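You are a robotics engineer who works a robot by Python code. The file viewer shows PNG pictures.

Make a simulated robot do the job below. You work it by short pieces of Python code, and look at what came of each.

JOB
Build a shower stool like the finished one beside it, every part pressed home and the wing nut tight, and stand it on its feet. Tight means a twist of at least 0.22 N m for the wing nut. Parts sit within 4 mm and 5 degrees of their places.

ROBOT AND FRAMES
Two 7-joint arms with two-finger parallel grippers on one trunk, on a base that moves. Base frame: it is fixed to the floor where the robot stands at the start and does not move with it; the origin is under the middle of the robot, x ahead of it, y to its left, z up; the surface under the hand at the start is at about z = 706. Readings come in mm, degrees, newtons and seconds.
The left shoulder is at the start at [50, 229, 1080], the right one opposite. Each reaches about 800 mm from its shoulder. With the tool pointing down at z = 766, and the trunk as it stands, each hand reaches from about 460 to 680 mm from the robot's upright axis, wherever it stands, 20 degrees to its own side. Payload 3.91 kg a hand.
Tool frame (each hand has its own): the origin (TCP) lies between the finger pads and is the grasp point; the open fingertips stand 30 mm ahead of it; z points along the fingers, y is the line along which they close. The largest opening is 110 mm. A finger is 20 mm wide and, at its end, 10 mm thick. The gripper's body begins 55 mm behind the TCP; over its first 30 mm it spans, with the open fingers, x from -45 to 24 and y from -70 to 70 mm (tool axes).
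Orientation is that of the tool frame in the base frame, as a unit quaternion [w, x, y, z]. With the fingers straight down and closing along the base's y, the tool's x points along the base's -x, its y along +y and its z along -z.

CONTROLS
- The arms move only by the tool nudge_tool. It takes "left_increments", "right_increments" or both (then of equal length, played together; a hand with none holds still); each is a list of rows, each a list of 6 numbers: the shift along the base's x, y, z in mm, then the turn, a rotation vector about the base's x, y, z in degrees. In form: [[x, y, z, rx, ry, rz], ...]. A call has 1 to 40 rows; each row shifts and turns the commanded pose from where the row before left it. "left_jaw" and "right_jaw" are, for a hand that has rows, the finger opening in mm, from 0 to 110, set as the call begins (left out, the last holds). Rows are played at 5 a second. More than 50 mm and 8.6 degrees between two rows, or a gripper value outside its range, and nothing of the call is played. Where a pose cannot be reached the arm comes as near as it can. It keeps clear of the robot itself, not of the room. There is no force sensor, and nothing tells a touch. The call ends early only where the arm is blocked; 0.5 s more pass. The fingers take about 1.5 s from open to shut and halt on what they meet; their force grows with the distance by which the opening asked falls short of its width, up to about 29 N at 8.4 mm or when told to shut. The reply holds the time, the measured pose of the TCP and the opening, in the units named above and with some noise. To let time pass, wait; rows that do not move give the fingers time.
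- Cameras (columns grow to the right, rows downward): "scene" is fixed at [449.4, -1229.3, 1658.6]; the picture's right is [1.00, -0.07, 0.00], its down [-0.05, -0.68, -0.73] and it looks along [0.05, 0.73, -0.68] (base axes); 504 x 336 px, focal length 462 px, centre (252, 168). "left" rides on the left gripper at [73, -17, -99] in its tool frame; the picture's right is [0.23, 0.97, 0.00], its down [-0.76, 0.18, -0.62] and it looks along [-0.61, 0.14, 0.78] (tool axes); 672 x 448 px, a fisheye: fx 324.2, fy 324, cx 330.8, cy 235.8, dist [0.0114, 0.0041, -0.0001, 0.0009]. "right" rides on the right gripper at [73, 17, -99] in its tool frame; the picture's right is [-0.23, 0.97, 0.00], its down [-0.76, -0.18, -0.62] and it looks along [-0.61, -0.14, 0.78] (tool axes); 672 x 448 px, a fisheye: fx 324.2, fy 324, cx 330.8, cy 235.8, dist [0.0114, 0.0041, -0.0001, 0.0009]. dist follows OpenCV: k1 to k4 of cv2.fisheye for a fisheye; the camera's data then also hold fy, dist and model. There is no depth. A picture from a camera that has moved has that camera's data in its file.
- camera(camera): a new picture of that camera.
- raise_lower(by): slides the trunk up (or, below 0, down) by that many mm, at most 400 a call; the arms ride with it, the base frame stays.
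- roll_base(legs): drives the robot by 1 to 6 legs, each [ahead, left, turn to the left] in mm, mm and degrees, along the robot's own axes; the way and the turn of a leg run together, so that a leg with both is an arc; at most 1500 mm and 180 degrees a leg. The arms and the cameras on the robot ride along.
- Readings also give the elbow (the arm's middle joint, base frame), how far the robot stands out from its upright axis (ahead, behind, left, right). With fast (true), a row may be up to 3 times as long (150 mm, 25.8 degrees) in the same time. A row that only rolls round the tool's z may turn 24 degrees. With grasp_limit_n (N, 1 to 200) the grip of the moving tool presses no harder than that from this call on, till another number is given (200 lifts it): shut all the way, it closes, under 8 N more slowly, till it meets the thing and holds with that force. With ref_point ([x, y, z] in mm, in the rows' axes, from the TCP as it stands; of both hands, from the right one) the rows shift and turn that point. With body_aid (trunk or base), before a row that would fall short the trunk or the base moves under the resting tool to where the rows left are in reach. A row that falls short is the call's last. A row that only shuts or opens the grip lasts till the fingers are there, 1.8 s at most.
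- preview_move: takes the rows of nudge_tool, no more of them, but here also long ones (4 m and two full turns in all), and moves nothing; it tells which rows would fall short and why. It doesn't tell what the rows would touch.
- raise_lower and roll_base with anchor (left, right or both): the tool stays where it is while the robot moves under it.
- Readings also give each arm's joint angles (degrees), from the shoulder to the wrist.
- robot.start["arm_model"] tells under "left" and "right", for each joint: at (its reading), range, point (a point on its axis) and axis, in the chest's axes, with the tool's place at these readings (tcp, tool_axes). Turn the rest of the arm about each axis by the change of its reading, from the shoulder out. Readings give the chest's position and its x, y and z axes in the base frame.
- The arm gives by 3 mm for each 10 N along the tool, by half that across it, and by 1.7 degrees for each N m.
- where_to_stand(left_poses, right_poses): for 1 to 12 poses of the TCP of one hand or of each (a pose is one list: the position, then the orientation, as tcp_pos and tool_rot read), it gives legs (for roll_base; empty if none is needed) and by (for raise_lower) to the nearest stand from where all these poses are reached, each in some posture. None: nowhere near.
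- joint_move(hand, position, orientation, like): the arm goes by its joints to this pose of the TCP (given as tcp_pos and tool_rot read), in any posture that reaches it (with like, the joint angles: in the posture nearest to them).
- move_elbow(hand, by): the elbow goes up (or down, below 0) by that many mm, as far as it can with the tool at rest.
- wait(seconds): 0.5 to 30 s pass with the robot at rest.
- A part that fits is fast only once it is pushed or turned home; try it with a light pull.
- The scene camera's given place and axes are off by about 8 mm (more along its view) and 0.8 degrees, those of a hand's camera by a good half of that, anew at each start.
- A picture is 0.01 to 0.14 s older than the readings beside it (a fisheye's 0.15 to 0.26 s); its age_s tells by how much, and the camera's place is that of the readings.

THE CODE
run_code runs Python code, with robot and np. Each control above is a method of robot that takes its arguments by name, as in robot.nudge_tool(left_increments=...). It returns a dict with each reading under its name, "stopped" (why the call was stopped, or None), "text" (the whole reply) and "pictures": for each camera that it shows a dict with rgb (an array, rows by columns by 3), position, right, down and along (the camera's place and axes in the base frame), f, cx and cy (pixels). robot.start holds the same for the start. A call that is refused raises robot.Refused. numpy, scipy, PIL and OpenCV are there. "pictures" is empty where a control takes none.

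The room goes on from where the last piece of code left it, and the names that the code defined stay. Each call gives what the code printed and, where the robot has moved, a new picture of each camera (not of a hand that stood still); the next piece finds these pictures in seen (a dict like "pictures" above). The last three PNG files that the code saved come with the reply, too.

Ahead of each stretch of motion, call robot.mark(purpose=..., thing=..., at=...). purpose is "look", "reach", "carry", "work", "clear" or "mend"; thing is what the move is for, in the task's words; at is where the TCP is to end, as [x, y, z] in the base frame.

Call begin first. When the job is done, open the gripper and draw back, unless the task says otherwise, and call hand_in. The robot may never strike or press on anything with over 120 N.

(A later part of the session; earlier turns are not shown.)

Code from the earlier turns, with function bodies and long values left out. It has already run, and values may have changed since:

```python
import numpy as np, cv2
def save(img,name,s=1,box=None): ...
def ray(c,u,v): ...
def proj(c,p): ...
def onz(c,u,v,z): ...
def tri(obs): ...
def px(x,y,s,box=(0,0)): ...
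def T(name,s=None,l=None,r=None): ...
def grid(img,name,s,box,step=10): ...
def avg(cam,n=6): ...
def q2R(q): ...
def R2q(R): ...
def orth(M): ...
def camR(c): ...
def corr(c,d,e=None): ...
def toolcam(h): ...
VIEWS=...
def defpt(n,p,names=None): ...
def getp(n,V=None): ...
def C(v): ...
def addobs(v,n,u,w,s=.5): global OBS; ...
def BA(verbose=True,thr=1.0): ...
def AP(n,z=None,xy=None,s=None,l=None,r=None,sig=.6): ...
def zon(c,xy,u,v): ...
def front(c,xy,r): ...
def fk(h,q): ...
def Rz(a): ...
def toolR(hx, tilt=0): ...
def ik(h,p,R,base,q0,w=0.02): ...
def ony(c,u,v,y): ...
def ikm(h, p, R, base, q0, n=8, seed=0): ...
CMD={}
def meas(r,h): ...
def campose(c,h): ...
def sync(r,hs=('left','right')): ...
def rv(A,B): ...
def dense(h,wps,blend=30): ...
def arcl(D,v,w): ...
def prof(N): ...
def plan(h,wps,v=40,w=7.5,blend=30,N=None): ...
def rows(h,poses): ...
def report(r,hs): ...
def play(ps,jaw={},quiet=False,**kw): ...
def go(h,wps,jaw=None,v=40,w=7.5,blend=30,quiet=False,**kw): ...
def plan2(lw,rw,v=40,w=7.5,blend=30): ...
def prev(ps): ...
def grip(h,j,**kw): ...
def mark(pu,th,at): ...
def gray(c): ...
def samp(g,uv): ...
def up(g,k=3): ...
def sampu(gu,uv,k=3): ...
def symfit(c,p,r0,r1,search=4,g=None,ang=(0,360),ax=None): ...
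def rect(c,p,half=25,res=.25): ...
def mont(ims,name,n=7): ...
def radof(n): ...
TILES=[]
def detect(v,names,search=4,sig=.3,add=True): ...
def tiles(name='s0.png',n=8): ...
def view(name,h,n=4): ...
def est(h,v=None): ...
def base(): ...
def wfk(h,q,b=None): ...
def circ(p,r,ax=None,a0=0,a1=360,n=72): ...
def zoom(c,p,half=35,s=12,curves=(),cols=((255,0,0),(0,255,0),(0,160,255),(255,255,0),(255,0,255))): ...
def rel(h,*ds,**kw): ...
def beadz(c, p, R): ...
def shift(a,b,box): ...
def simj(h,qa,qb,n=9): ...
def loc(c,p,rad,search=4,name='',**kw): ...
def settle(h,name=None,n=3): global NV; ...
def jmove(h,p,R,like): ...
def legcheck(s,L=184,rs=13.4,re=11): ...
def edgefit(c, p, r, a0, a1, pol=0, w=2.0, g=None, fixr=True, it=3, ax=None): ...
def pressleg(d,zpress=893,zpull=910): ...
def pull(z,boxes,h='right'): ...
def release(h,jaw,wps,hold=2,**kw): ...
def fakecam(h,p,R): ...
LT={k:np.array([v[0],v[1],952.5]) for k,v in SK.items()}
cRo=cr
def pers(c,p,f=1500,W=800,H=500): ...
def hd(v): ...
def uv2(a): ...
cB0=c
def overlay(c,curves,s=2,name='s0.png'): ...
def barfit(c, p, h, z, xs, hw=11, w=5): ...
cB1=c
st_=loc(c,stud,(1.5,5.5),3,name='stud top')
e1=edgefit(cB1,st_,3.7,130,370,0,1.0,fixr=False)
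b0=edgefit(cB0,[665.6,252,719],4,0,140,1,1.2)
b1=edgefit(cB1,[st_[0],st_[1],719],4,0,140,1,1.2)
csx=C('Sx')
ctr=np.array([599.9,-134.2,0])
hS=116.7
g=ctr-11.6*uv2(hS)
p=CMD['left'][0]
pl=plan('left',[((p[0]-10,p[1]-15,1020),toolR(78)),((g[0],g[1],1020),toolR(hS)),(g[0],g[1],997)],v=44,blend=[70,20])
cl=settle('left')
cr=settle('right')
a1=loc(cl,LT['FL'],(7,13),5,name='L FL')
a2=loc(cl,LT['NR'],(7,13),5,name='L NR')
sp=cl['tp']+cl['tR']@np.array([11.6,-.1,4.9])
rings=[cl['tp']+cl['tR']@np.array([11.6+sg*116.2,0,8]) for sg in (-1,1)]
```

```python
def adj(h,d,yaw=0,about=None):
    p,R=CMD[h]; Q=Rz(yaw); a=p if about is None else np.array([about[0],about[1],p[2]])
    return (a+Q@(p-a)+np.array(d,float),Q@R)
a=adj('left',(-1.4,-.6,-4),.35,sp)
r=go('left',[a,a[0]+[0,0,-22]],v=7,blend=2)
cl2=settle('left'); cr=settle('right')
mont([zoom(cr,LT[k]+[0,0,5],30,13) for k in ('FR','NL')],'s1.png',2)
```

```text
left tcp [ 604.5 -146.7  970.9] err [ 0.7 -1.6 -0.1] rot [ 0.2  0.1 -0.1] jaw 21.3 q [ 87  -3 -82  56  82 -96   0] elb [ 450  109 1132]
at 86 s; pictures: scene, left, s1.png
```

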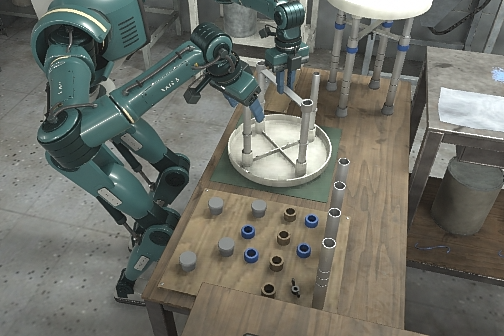

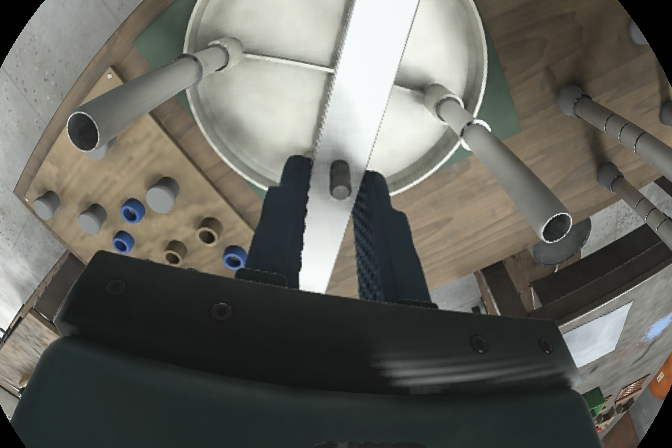

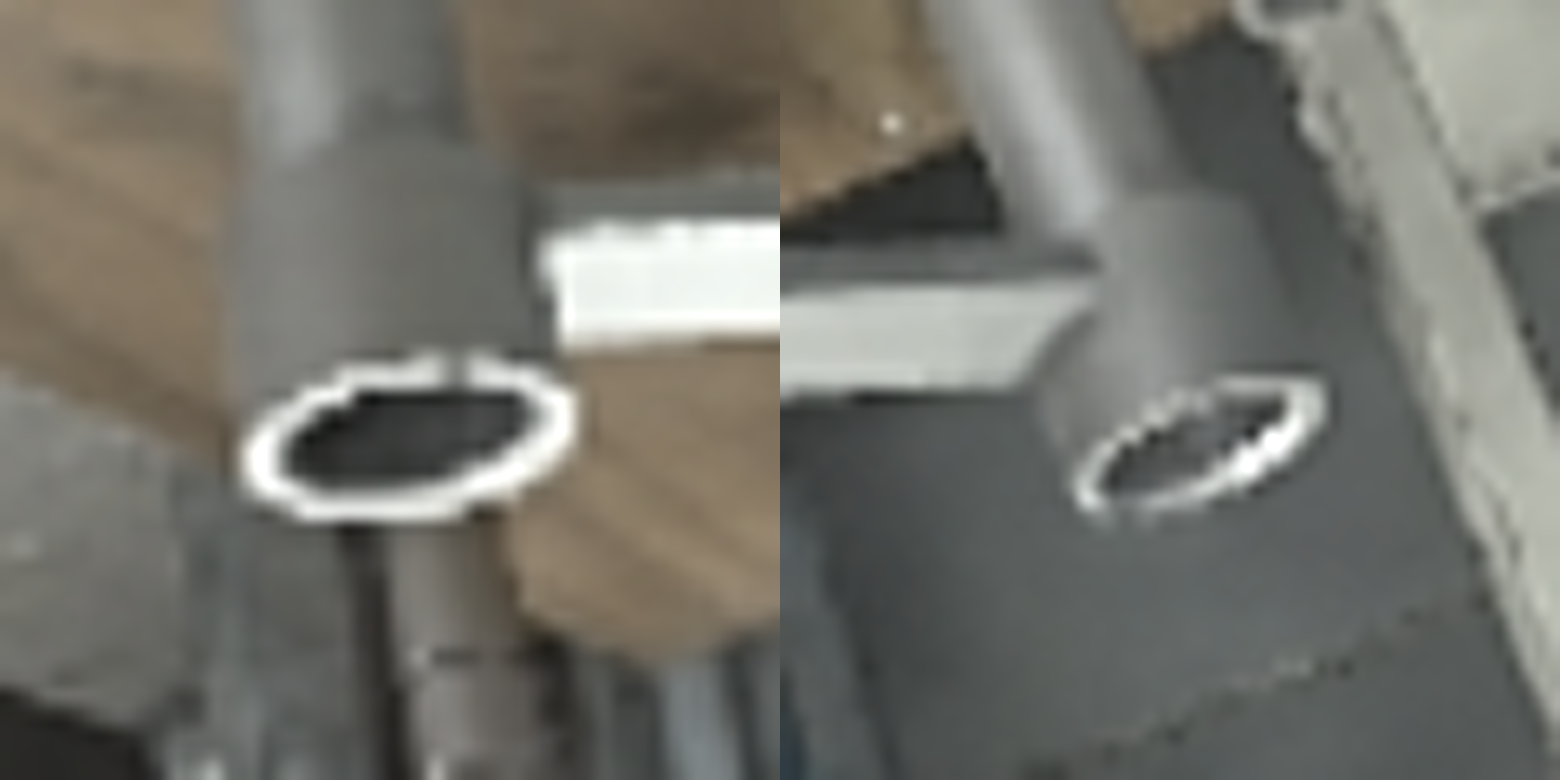

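```python
def zs(h,zl,jaw=None,**kw):
    p,R=CMD[h]; return play({h:[(np.array([p[0],p[1],z]),R) for z in zl]},{h:jaw},**kw)
mark('work','brace with stud',[*CMD['left'][0][:2],861])
r=zs('left',[962,945,925,905,887,873,865,860,856,853,851])
cl3=settle('left'); cr=settle('right'); print(cl3['tp'])
mont([zoom(cr,[*LT[k][:2],835],30,13,[circ([*LT[k][:2],852.5],15.4)]) for k in ('FR','NL')],'s1.png',2)
```

```text
left tcp [ 603.6 -145.6  861.2] err [-0.2 -0.5 10.2] rot [ 0.1 -0.1  0. ] jaw 21.3 q [ 78  -4 -88  52  78 -85  -2] elb [ 442  107 1078]
[ 604.2 -144.6  859.3]
at 90 s; pictures: scene, left, s1.png
```

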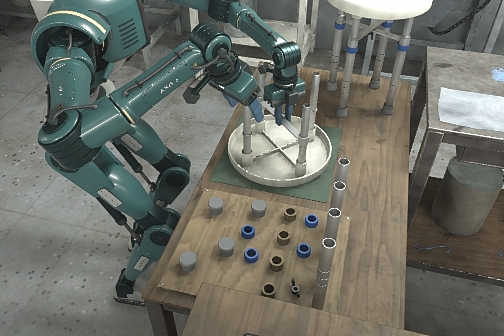

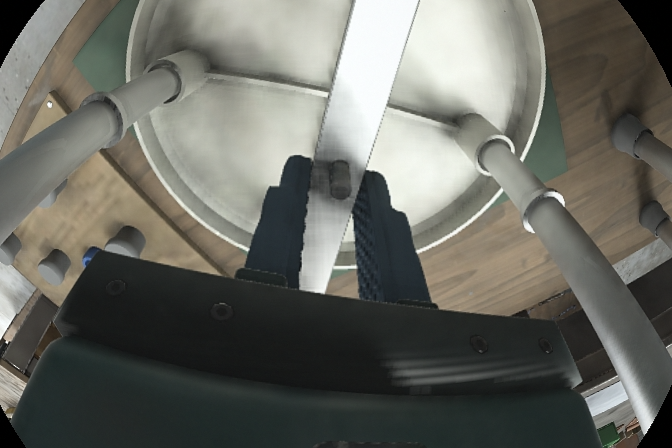

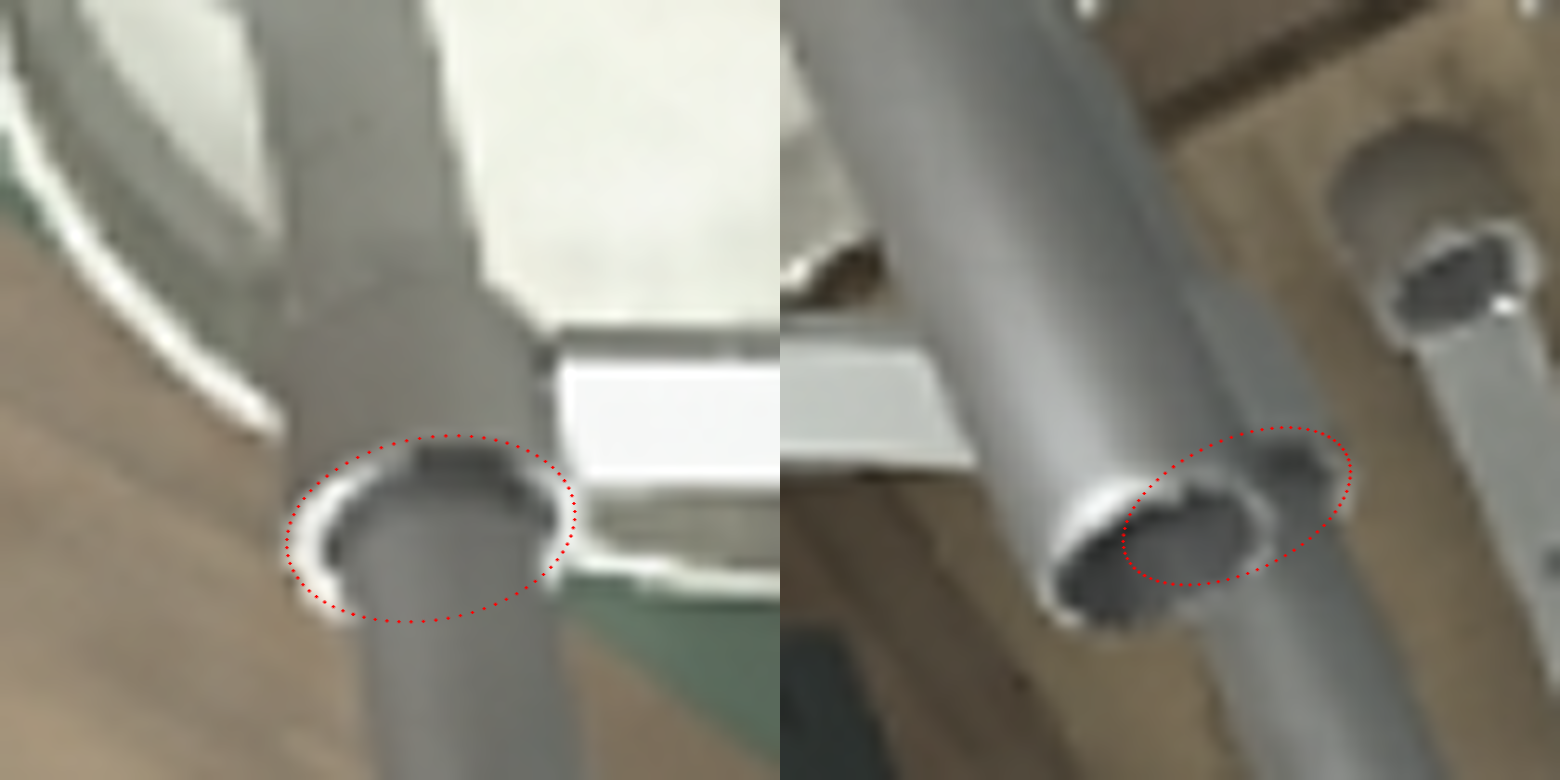

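```python
a=cl3; r=zs('left',[857,863,867]); b=settle('left')
print(a['tp'][2],b['tp'][2],{n:shift(a,b,bx) for n,bx in {'sockL':(150,45,215,100),'sockR':(455,110,520,175),'beadR':(515,180,575,240),'stud':(325,155,356,202),'foot':(605,110,660,160)}.items()})
```

```text
left tcp [ 604.7 -146.5  865.8] err [ 0.9 -1.4 -1.2] rot [ 0.2  0.  -0.1] jaw 21.3 q [ 78  -4 -87  52  79 -86  -2] elb [ 441  106 1083]
859.27860453342 866.0935850746694 {'sockL': (3.5, -1.46), 'sockR': (-2.95, -2.54), 'beadR': (-4.68, -5.63), 'stud': (-0.0, -0.05), 'foot': (-3.18, -1.86)}
at 91 s; pictures: scene, left
```

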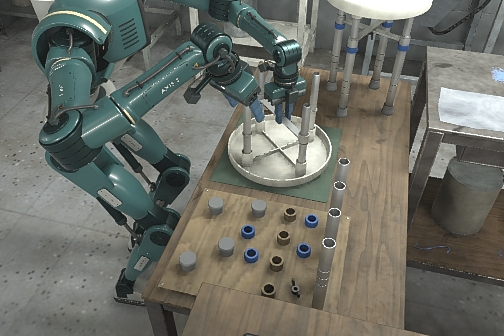

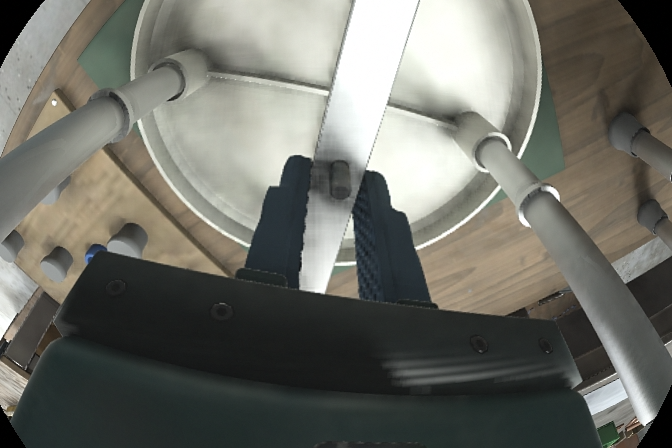

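```python
mark('work','brace with stud',[*CMD['left'][0][:2],860])
r=zs('left',[878,892,898,890,876,865,858,853,848,845,844.5])
a=settle('left'); print(a['tp'],'slip',shift(cl3,a,(325,155,356,202)))
r=zs('left',[852,861,866]); b=settle('left')
print(a['tp'][2],b['tp'][2],{n:shift(a,b,bx) for n,bx in {'sockL':(150,45,215,100),'sockR':(455,110,520,175),'beadR':(515,180,575,240),'stud':(325,155,356,202),'foot':(605,110,660,160)}.items()})
```

```text
left tcp [ 604.6 -146.3  860.2] err [ 0.8 -1.2 15.7] rot [ 0.2 -0.3 -0.1] jaw 21.8 q [ 77  -4 -88  51  78 -85  -2] elb [ 445  104 1081]
[ 603.7 -146.   859.7] slip (0.4, 0.55)
left tcp [ 604.9 -146.9  866.6] err [ 1.1 -1.8  0.6] rot [0.2 0.  0. ] jaw 21.3 q [ 78  -4 -87  52  78 -86  -2] elb [ 444  103 1082]
859.6956307557218 865.1759431045979 {'sockL': (4.16, -2.38), 'sockR': (-2.7, -3.45), 'beadR': (-4.18, -6.68), 'stud': (-0.21, 0.27), 'foot': (-2.92, -2.28)}
at 96 s; pictures: scene
```

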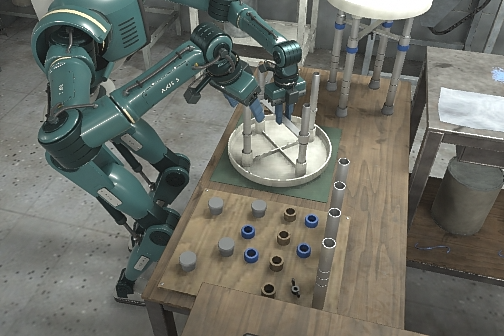

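```python
r=zs('left',[862,859.5],quiet=True)
hA=71.35; g=getp('hole')-27*uv2(hA); p=CMD['left'][0]
mark('reach','brace with hole',[g[0],g[1],743])
pl=[CMD['left']]*2+plan('left',[((p[0],p[1],1015),CMD['left'][1]),((g[0],g[1]-20,1015),toolR(hA+6)),((g[0],g[1],900),toolR(hA)),(g[0],g[1],785)],v=46,blend=[35,70,40])
print(robot.preview_move(left_increments=rows('left',pl))['text'])
r=play({'left':pl},{'left':50})
c=settle('left'); cA0=c
h0=loc(c,getp('hole'),(2,7),5,name='hole'); bf=barfit(c,h0,hA,723,np.r_[np.arange(-95,-10,2.),np.arange(10,40,2.)]); print(bf,c['tp']); TILES.clear()
```

```text
every row is in reach
left tcp [583.3 221.8 785.3] err [ 0.3 -0.2  0.3] rot [-0.1  0.2  0.1] jaw 50.2 q [ 64  53 -84  86  75 -74 -69] elb [ 352  394 1061]
hole [592.3 249.4 723.1] d [0.7 1.9 0. ] (np.float64(5.0), np.float64(3.8)) 805
(array([592.1, 249.5, 723. ]), np.float64(71.59444900732927), np.float64(22.038656094505143), np.float64(0.0510230821302633)) [583.7 224.1 783.8]
at 102 s; pictures: scene, left
```

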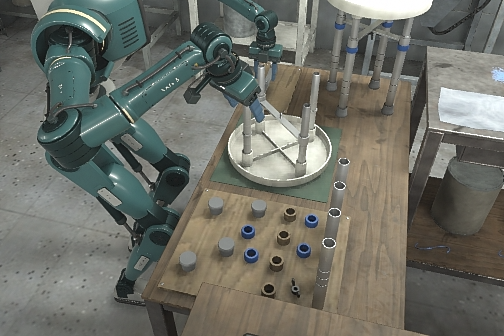

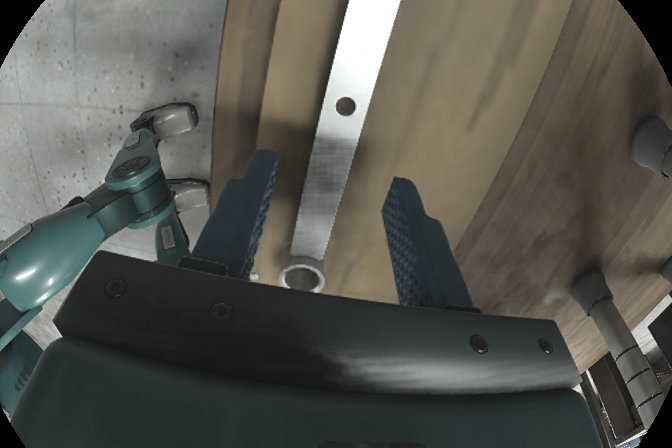

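```python
hA=71.5; d=(h0-27*uv2(hA))-c['tp']; p=CMD['left'][0]
r=go('left',[((p[0]+d[0],p[1]+d[1],743),toolR(hA))],v=20); r=grip('left',0)
c=settle('left'); cA1=c
h1=loc(c,h0,(2,7),4,name='hole'); bf=barfit(c,h1,hA,723,np.r_[np.arange(-110,-65,2.),np.arange(-10,45,2.)]); TILES.clear()
HT=c['tR'].T@(h1-c['tp']); dbar=bf[1]-hd(c['tR'][:,0]); print(c['tp'],HT,dbar,bf)
hH=27.0; ctr=np.array([600.5,-135,0]); g=ctr-HT[0]*uv2(hH); p=CMD['left'][0]
pl=plan('left',[((p[0],p[1]-5,1020),toolR(68)),((g[0],g[1],1020),toolR(hH)),(g[0],g[1],1000)],v=44,blend=[60,20])
print(robot.preview_move(left_increments=rows('left',pl))['text'])
for a in pl:
    q=a[0]+a[1]@np.array([HT[0]-116,0,37]); q2=a[0]+a[1]@np.array([HT[0]+116,0,37]); print(a[0],q,q2,round(np.linalg.norm(q[:2]-LT['NL'][:2])))
```

```text
left tcp [583.  222.5 742.1] err [-0.   0.8 -0.9] rot [-0.1  0.1  0.1] jaw 50.2 q [ 62  50 -88  82  74 -68 -69] elb [ 357  382 1047]
left tcp [582.7 221.2 743.1] err [-0.3 -0.5  0.1] rot [-0.1  0.2  0.1] jaw 21.7 q [ 62  50 -88  82  75 -69 -69] elb [ 357  382 1047]
hole [592.8 248.3 723.1] d [ 0.5 -1.1  0. ] (np.float64(5.0), np.float64(5.8)) 755
[583.9 222.3 742.3] [27.5  0.3 19.2] -0.11086908693725661 (array([592.6, 248.4, 723. ]), np.float64(71.51080524028106), np.float64(21.966049671470657), np.float64(0.0310686694795681))
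every row is in reach
[583.  221.4 757.6] [554.7 137.6 720.6] [629.  357.3 720.6] 169
[583.  220.8 788.9] [554.1 137.2 751.9] [629.9 356.4 751.9] 169
[583.  220.1 830.6] [553.3 136.7 793.6] [631.2 355.3 793.6] 168
[583.  219.3 872.3] [552.6 136.2 835.3] [632.4 354.1 835.3] 168
[583.  218.6 914. ] [551.8 135.8 877. ] [633.7 352.8 877. ] 167
[583.  217.8 955.7] [551.  135.3 918.7] [634.9 351.6 918.7] 167
[582.9 209.  995.9] [548.9 127.3 958.9] [638.  341.5 958.9] 159
[ 582.2  175.3 1018.2] [542.6  96.2 981.2] [646.6 303.6 981.2] 128
[ 581.4  133.7 1020. ] [535.4  58.1 983. ] [656.1 256.3 983. ] 90
[ 580.6   92.  1020. ] [528.6  20.4 983. ] [665.  208.1 983. ] 55
[ 579.8   50.3 1020. ] [522.1 -16.8 983. ] [673.5 159.1 983. ] 28
[ 579.     8.6 1020. ] [516.  -53.5 983. ] [681.2 109.3 983. ] 38
[ 578.2  -33.1 1020. ] [510.3 -89.8 983. ] [688.3  58.9 983. ] 69
[ 577.4  -74.8 1020. ] [ 505.1 -125.8  983. ] [694.7   7.9 983. ] 103
[ 576.6 -116.5 1020. ] [ 500.3 -161.4  983. ] [700.3 -43.7 983. ] 138
[ 576.  -146.2 1014.4] [ 497.3 -186.6  977.4] [703.7 -80.8 977.4] 163
[ 576.  -147.5 1000. ] [ 497.1 -187.7  963. ] [703.9 -82.3 963. ] 164
at 104 s; pictures: scene, left
```

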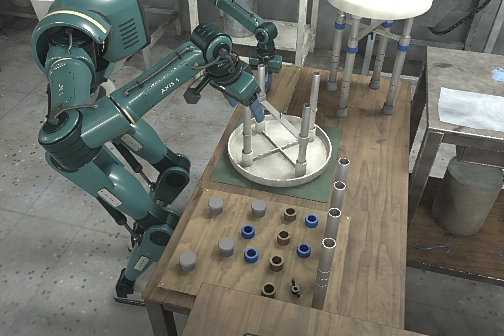

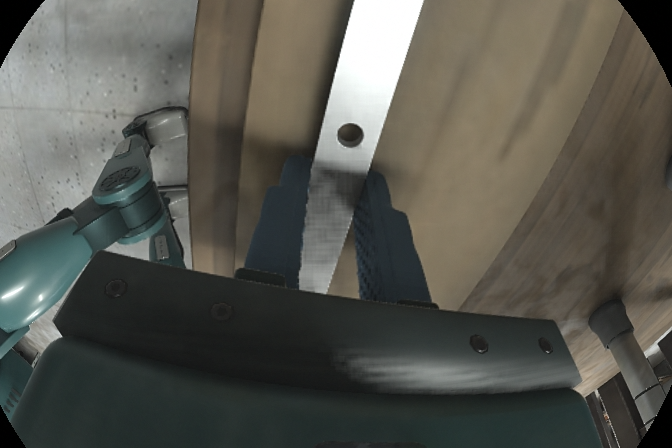

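```python
mark('carry','brace with hole',[g[0],g[1],863])
r=play({'left':pl})
cl=settle('left'); cr=settle('right')
print(cl['tp'],hd(cl['tR'][:,0]),rv(toolR(hH),cl['tR']))
a1=loc(cl,LT['FR'],(7,13),5,name='L FR'); a2=loc(cl,LT['NL'],(7,13),5,name='L NL'); print('mid',(a1+a2)/2,'head',hd(a2-a1)-90,np.linalg.norm(a1-a2))
sp=loc(cl,cl['tp']+cl['tR']@HT,(2,7),2,name='hole'); print(barfit(cl,sp,hH,sp[2],np.r_[np.arange(-110,-65,2.),np.arange(-10,45,2.)]))
tiles()
rings=[cl['tp']+cl['tR']@np.array([HT[0]+sg*116.2,0,HT[2]-8.7]) for sg in (-1,1)]; print(rings)
LTo={k:loc(cr,LT[k],(7,13),4,name=k) for k in ('NR','FR')}; TILES.clear()
mont([zoom(cr,LT[k]+[0,0,20],30,13,[circ(q,12.1),circ(q-[0,0,26],15.4,n=40),circ(LT[k],9.5,n=30)]) for k,q in zip(('NR','FL'),rings)],'s1.png',2)
```

```text
left tcp [ 577.8 -150.2  999.2] err [ 1.8 -2.7 -0.8] rot [0.1 0.2 0.2] jaw 21.6 q [ 89  -1 -80  64  85 -98 -84] elb [ 452  122 1145]
[ 576.7 -149.9  999.7] 27.08230625212272 [0.  0.3 0.1]
L FR [ 651.7 -239.1  952.5] d [-0. -1.  0.] (np.float64(8.8), np.float64(10.0)) 720
L NL [545.6 -31.5 952.5] d [-0.7 -0.2  0. ] (np.float64(9.2), np.float64(10.0)) 271
mid [ 598.7 -135.3  952.5] head 27.055530272048244 233.1939529931608
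hole [ 601.9 -137.   980.4] d [0.6 0.6 0. ] (np.float64(5.4), np.float64(3.8)) 219
(array([ 601.9, -137.1,  980.4]), np.float64(27.00009818055858), np.float64(21.821563863915515), np.float64(0.14578069968535257))
[array([ 497.7, -190.3,  989.6]), array([704.6, -84.5, 988.6])]
NR [ 497.1 -185.4  952.5] d [1.2 1.2 0. ] (np.float64(8.8), np.float64(12.0)) 127
FR [ 653.2 -237.1  952.5] d [1.5 1.  0. ] (np.float64(8.0), np.float64(10.8)) 191
at 109 s; pictures: scene, left, s0.png, s1.png
```

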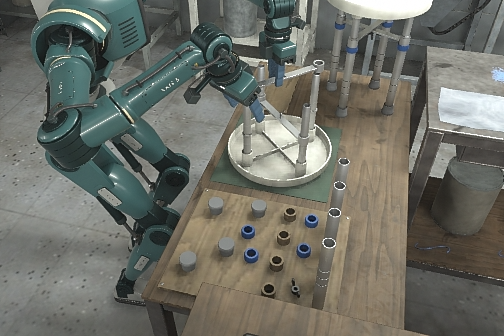

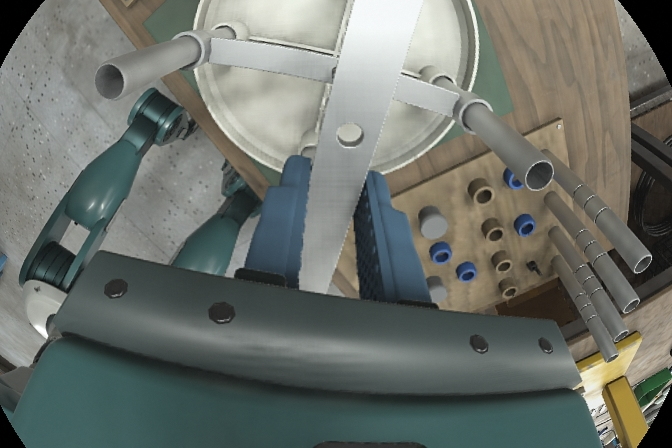

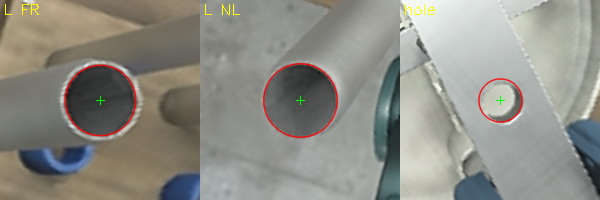

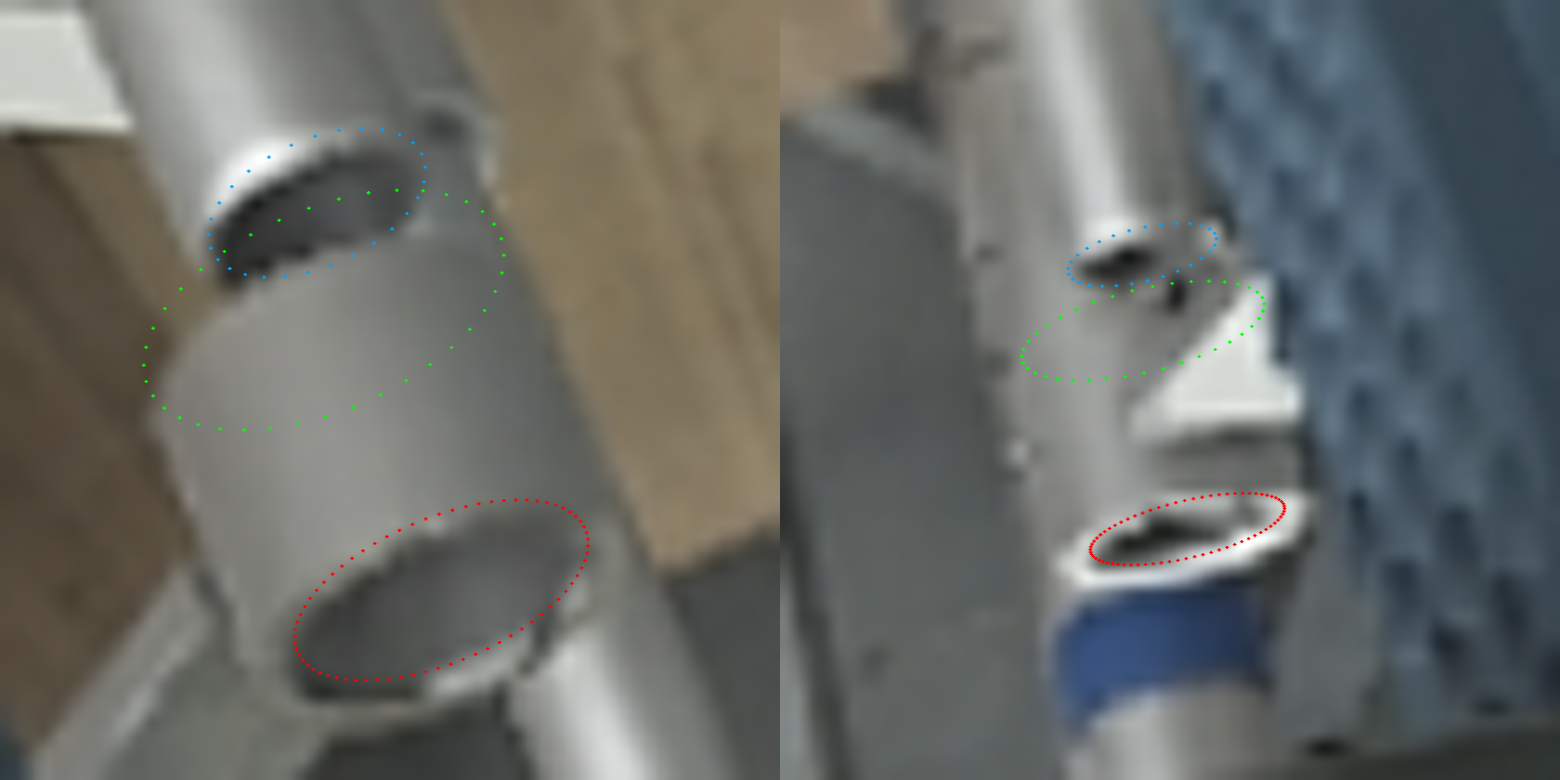

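```python
a=adj('left',(-2.1,1.7,-4),0,sp)
r=go('left',[a,a[0]+[0,0,-22]],v=7,blend=2)
cl2=settle('left'); cr=settle('right'); print('slip',loc(cl2,cl2['tp']+cl2['tR']@HT,(2,7),2)-(cl2['tp']+cl2['tR']@HT)); TILES.clear()
mont([zoom(cr,LT[k]+[0,0,5],30,13) for k in ('NR','FL')],'s1.png',2)
```

```text
left tcp [ 575.2 -145.4  973.7] err [ 1.3  0.4 -0.3] rot [0.1 0.2 0.2] jaw 21.6 q [ 88   0 -83  66  85 -96 -83] elb [ 452  127 1137]
 [ 600.5 -133.2  953.9] d [0.4 0.2 0. ] (np.float64(5.0), np.float64(3.4)) 210
slip [0.4 0.2 0. ]
at 111 s; pictures: scene, left, s1.png
```

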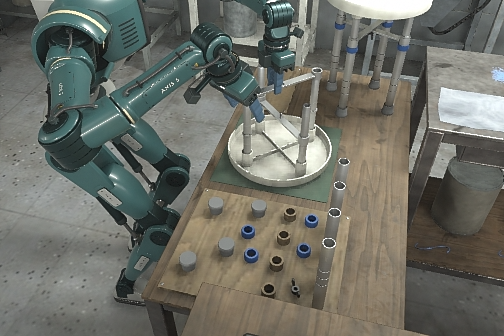

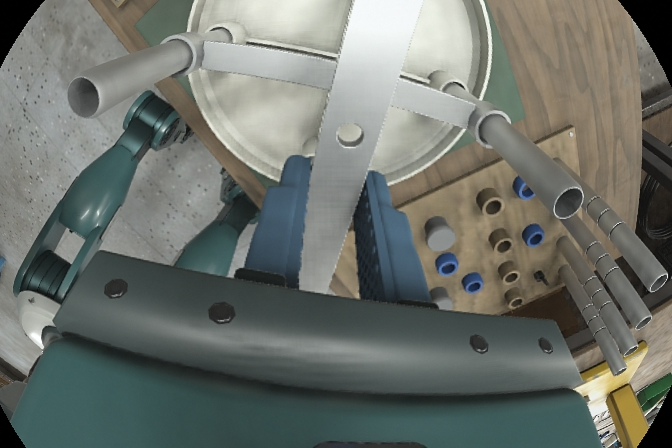

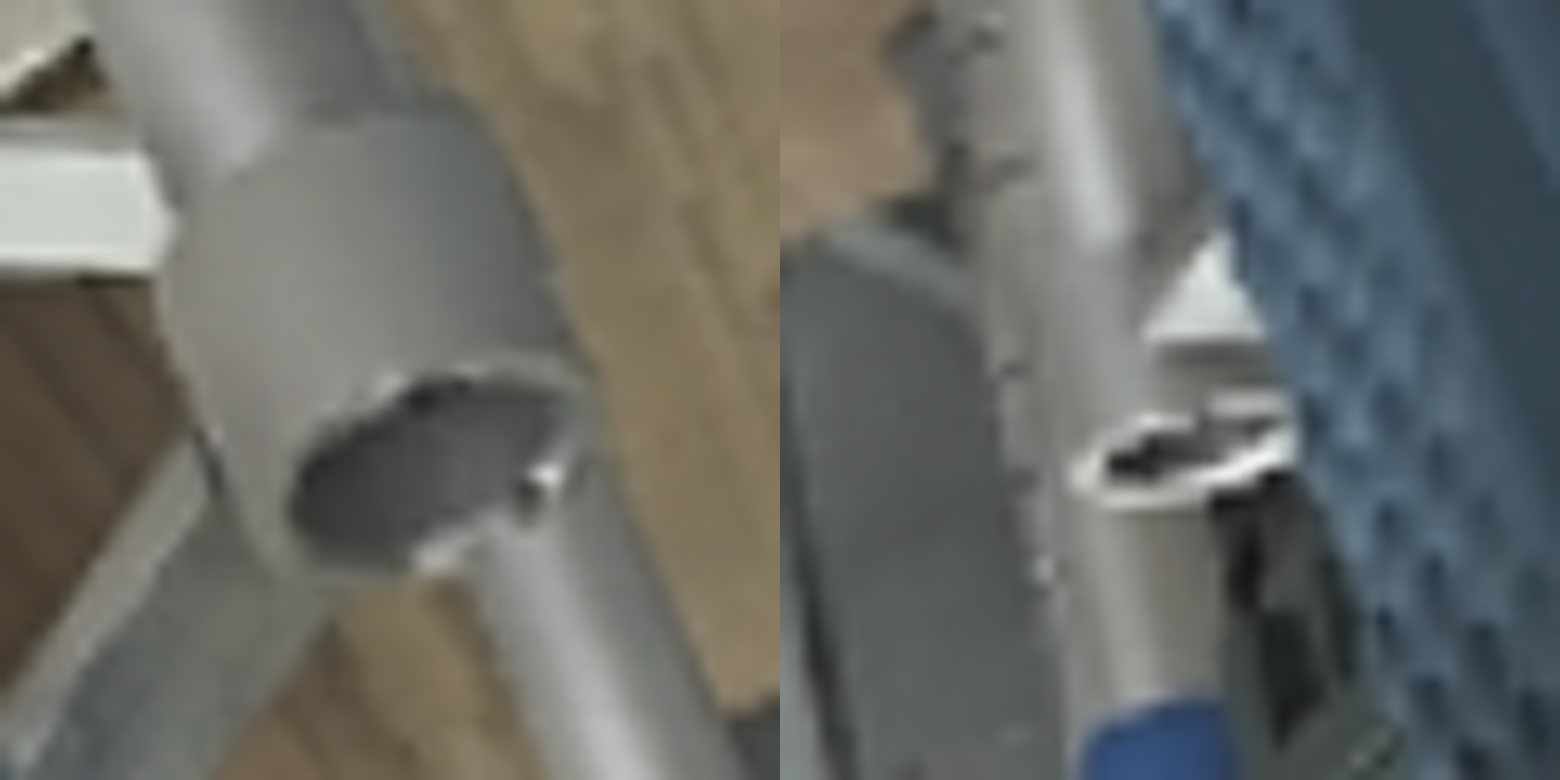

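```python
mark('work','brace with hole',[*CMD['left'][0][:2],863])
r=zs('left',[965,948,928,908,893,885,882])
c=settle('left'); hp=c['tp']+c['tR']@HT; print(c['tp'],hp)
a1=edgefit(c,[*LT['FR'][:2],852.5],15.4,60,240,0,2.5); a2=edgefit(c,[*LT['NL'][:2],852.5],15.4,-170,10,0,2.5); print(a1,a2,(a1[0]+a2[0])/2)
mont([zoom(c,hp,28,14),zoom(c,hp,28,14,[circ(hp,5),circ([hp[0],hp[1],855.5],3.5,n=30)])],'s1.png',2)
```

```text
left tcp [ 573.7 -147.8  882.1] err [-0.2 -2.   0.1] rot [-0.1 -0.   0.1] jaw 21.6 q [ 79   0 -87  64  79 -88 -84] elb [ 448  128 1086]
[ 574.6 -148.   882.9] [ 599.2 -135.7  863.7]
(array([ 652. , -241.4,  852.5]), 15.4, np.float64(0.5172677374395944)) (array([543.9, -29.3, 852.5]), 15.4, np.float64(0.37816421343724427)) [ 598.  -135.3  852.5]
at 114 s; pictures: scene, left, s1.png
```

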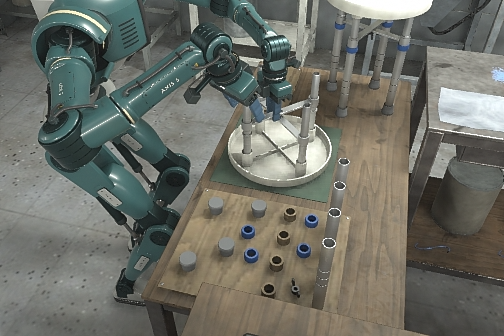

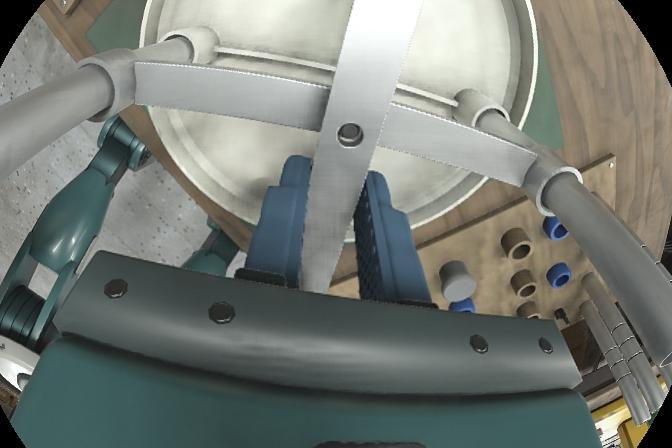

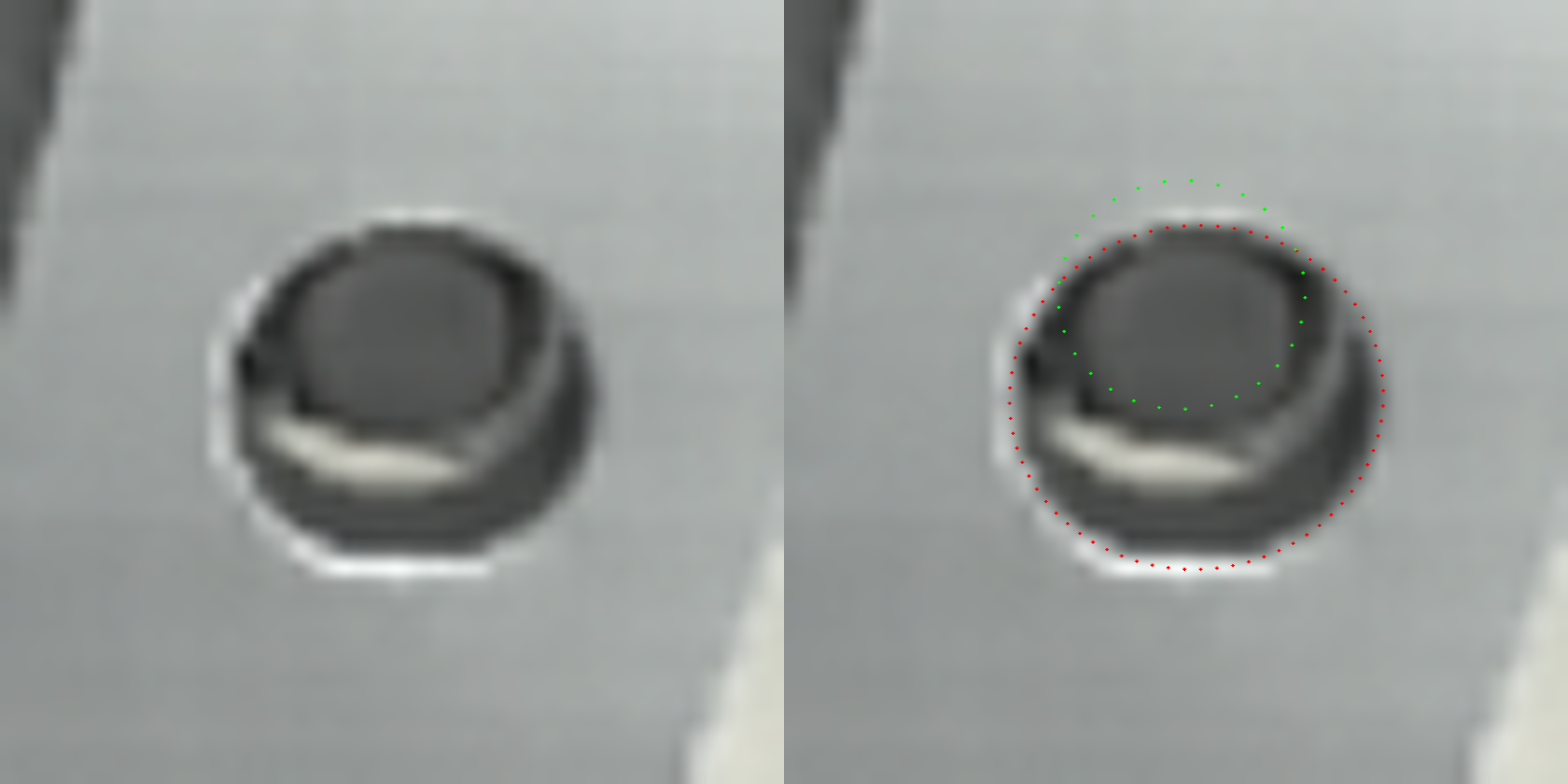

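```python
CMD['left']=CMD['left']
r=zs('left',[877,871,865,860,856,853,852])
a=settle('left'); cA3=a; print(a['tp'])
r=zs('left',[859,865,868.5]); b=settle('left')
print(a['tp'][2],b['tp'][2],{n:shift(a,b,bx) for n,bx in {'sockL':(140,20,215,70),'sockR':(455,90,520,140),'ringR':(540,170,610,240),'hole':(330,115,370,160)}.items()})
hp=a['tp']+a['tR']@HT
mont([zoom(a,hp,28,14),zoom(b,b['tp']+b['tR']@HT,28,14)],'s1.png',2)
```

```text
left tcp [ 575.3 -147.1  862.6] err [ 1.4 -1.3 10.6] rot [-0.1 -0.4  0.1] jaw 21.6 q [ 78  -1 -89  62  78 -85 -84] elb [ 446  125 1080]
[ 575.1 -146.9  862.1]
left tcp [ 574.  -145.9  869.6] err [ 0.1 -0.1  1.1] rot [-0.1 -0.   0.1] jaw 21.6 q [ 78   0 -89  63  79 -86 -84] elb [ 448  127 1087]
862.1419484399214 869.9525787305253 {'sockL': (4.61, -3.25), 'sockR': (-1.5, -3.77), 'ringR': (-3.71, -7.01), 'hole': (1.59, -6.37)}
at 117 s; pictures: scene, left, s1.png
```

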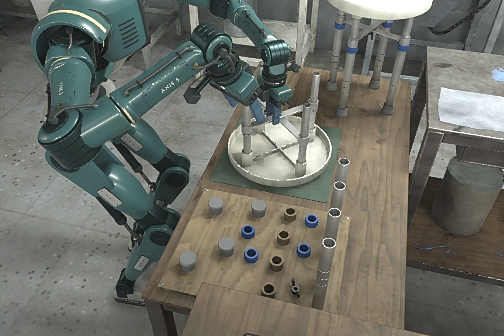

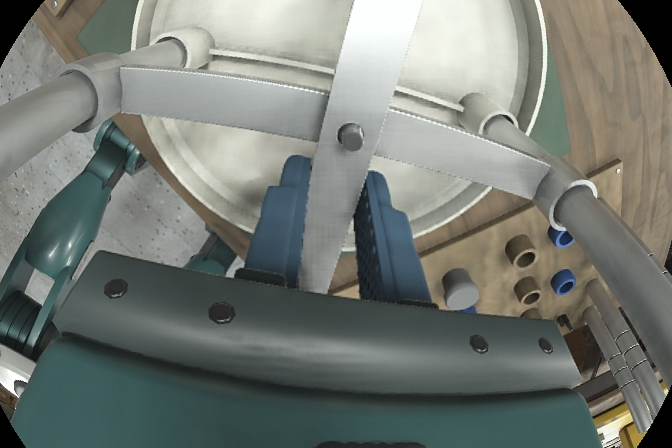

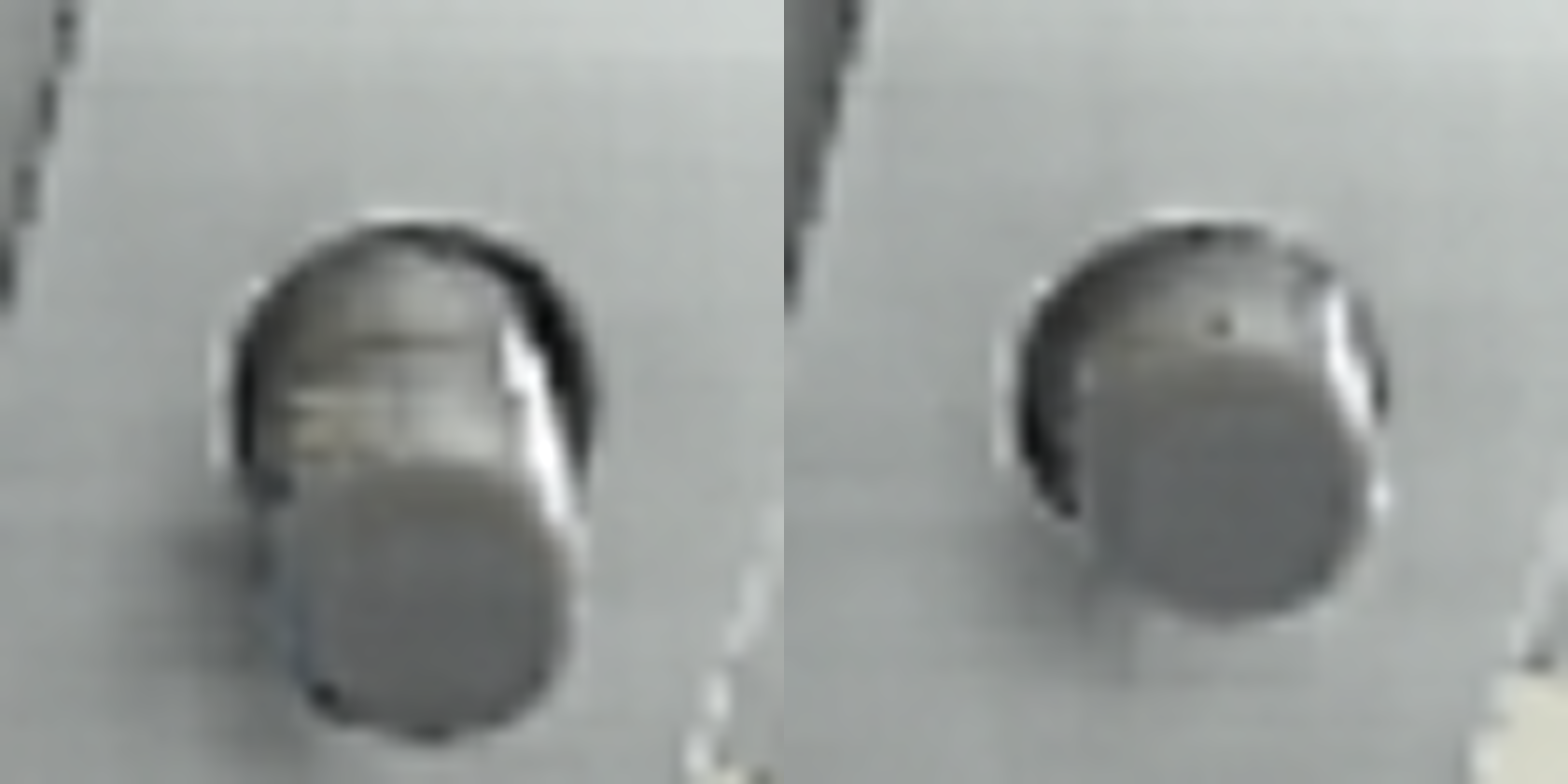

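```python
r=zs('left',[864,860.5],quiet=True)
cr=settle('right'); cl=settle('left'); VIEWS['Sy']=('scene',avg('scene',4)); cs_=C('Sy')
def box(x0,x1,y0,y1,z0,z1,n=12):
    P_=[]
    for t in np.linspace(0,1,n):
        for a in (0,1):
            for b in (0,1):
                P_+=[[x0+t*(x1-x0),(y0,y1)[a],(z0,z1)[b]],[(x0,x1)[a],y0+t*(y1-y0),(z0,z1)[b]],[(x0,x1)[a],(y0,y1)[b],z0+t*(z1-z0)]]
    return np.array(P_)
def tw(c,P_): return c['tp']+np.asarray(P_,float)@c['tR'].T
body=box(-45,24,-70,70,-85,-55)
print(proj(cr,tw(cl,[73,-17,-99])))
mont([zoom(cr,tw(cl,[20,0,-90]),90,5),zoom(cr,tw(cl,[20,0,-90]),90,5,[tw(cl,body),tw(cl,[[x,-17,-99] for x in (73,83,93,103,113)])])],'s0.png',2)
mont([zoom(cs_,tw(cl,[20,0,-90]),45,10),zoom(cs_,tw(cl,[20,0,-90]),45,10,[tw(cl,body),tw(cl,[[x,-17,-99] for x in (73,83,93,103,113)])])],'s1.png',2)
mont([zoom(cs_,tw(cr,[20,0,-90]),55,8),zoom(cs_,tw(cr,[20,0,-90]),55,8,[tw(cr,body),tw(cr,[[x,17,-99] for x in (73,83,93,103,113)])])],'s2.png',2)
```

```text
[455.  241.5]
at 119 s; pictures: scene, left, s0.png, s1.png, s2.png
```

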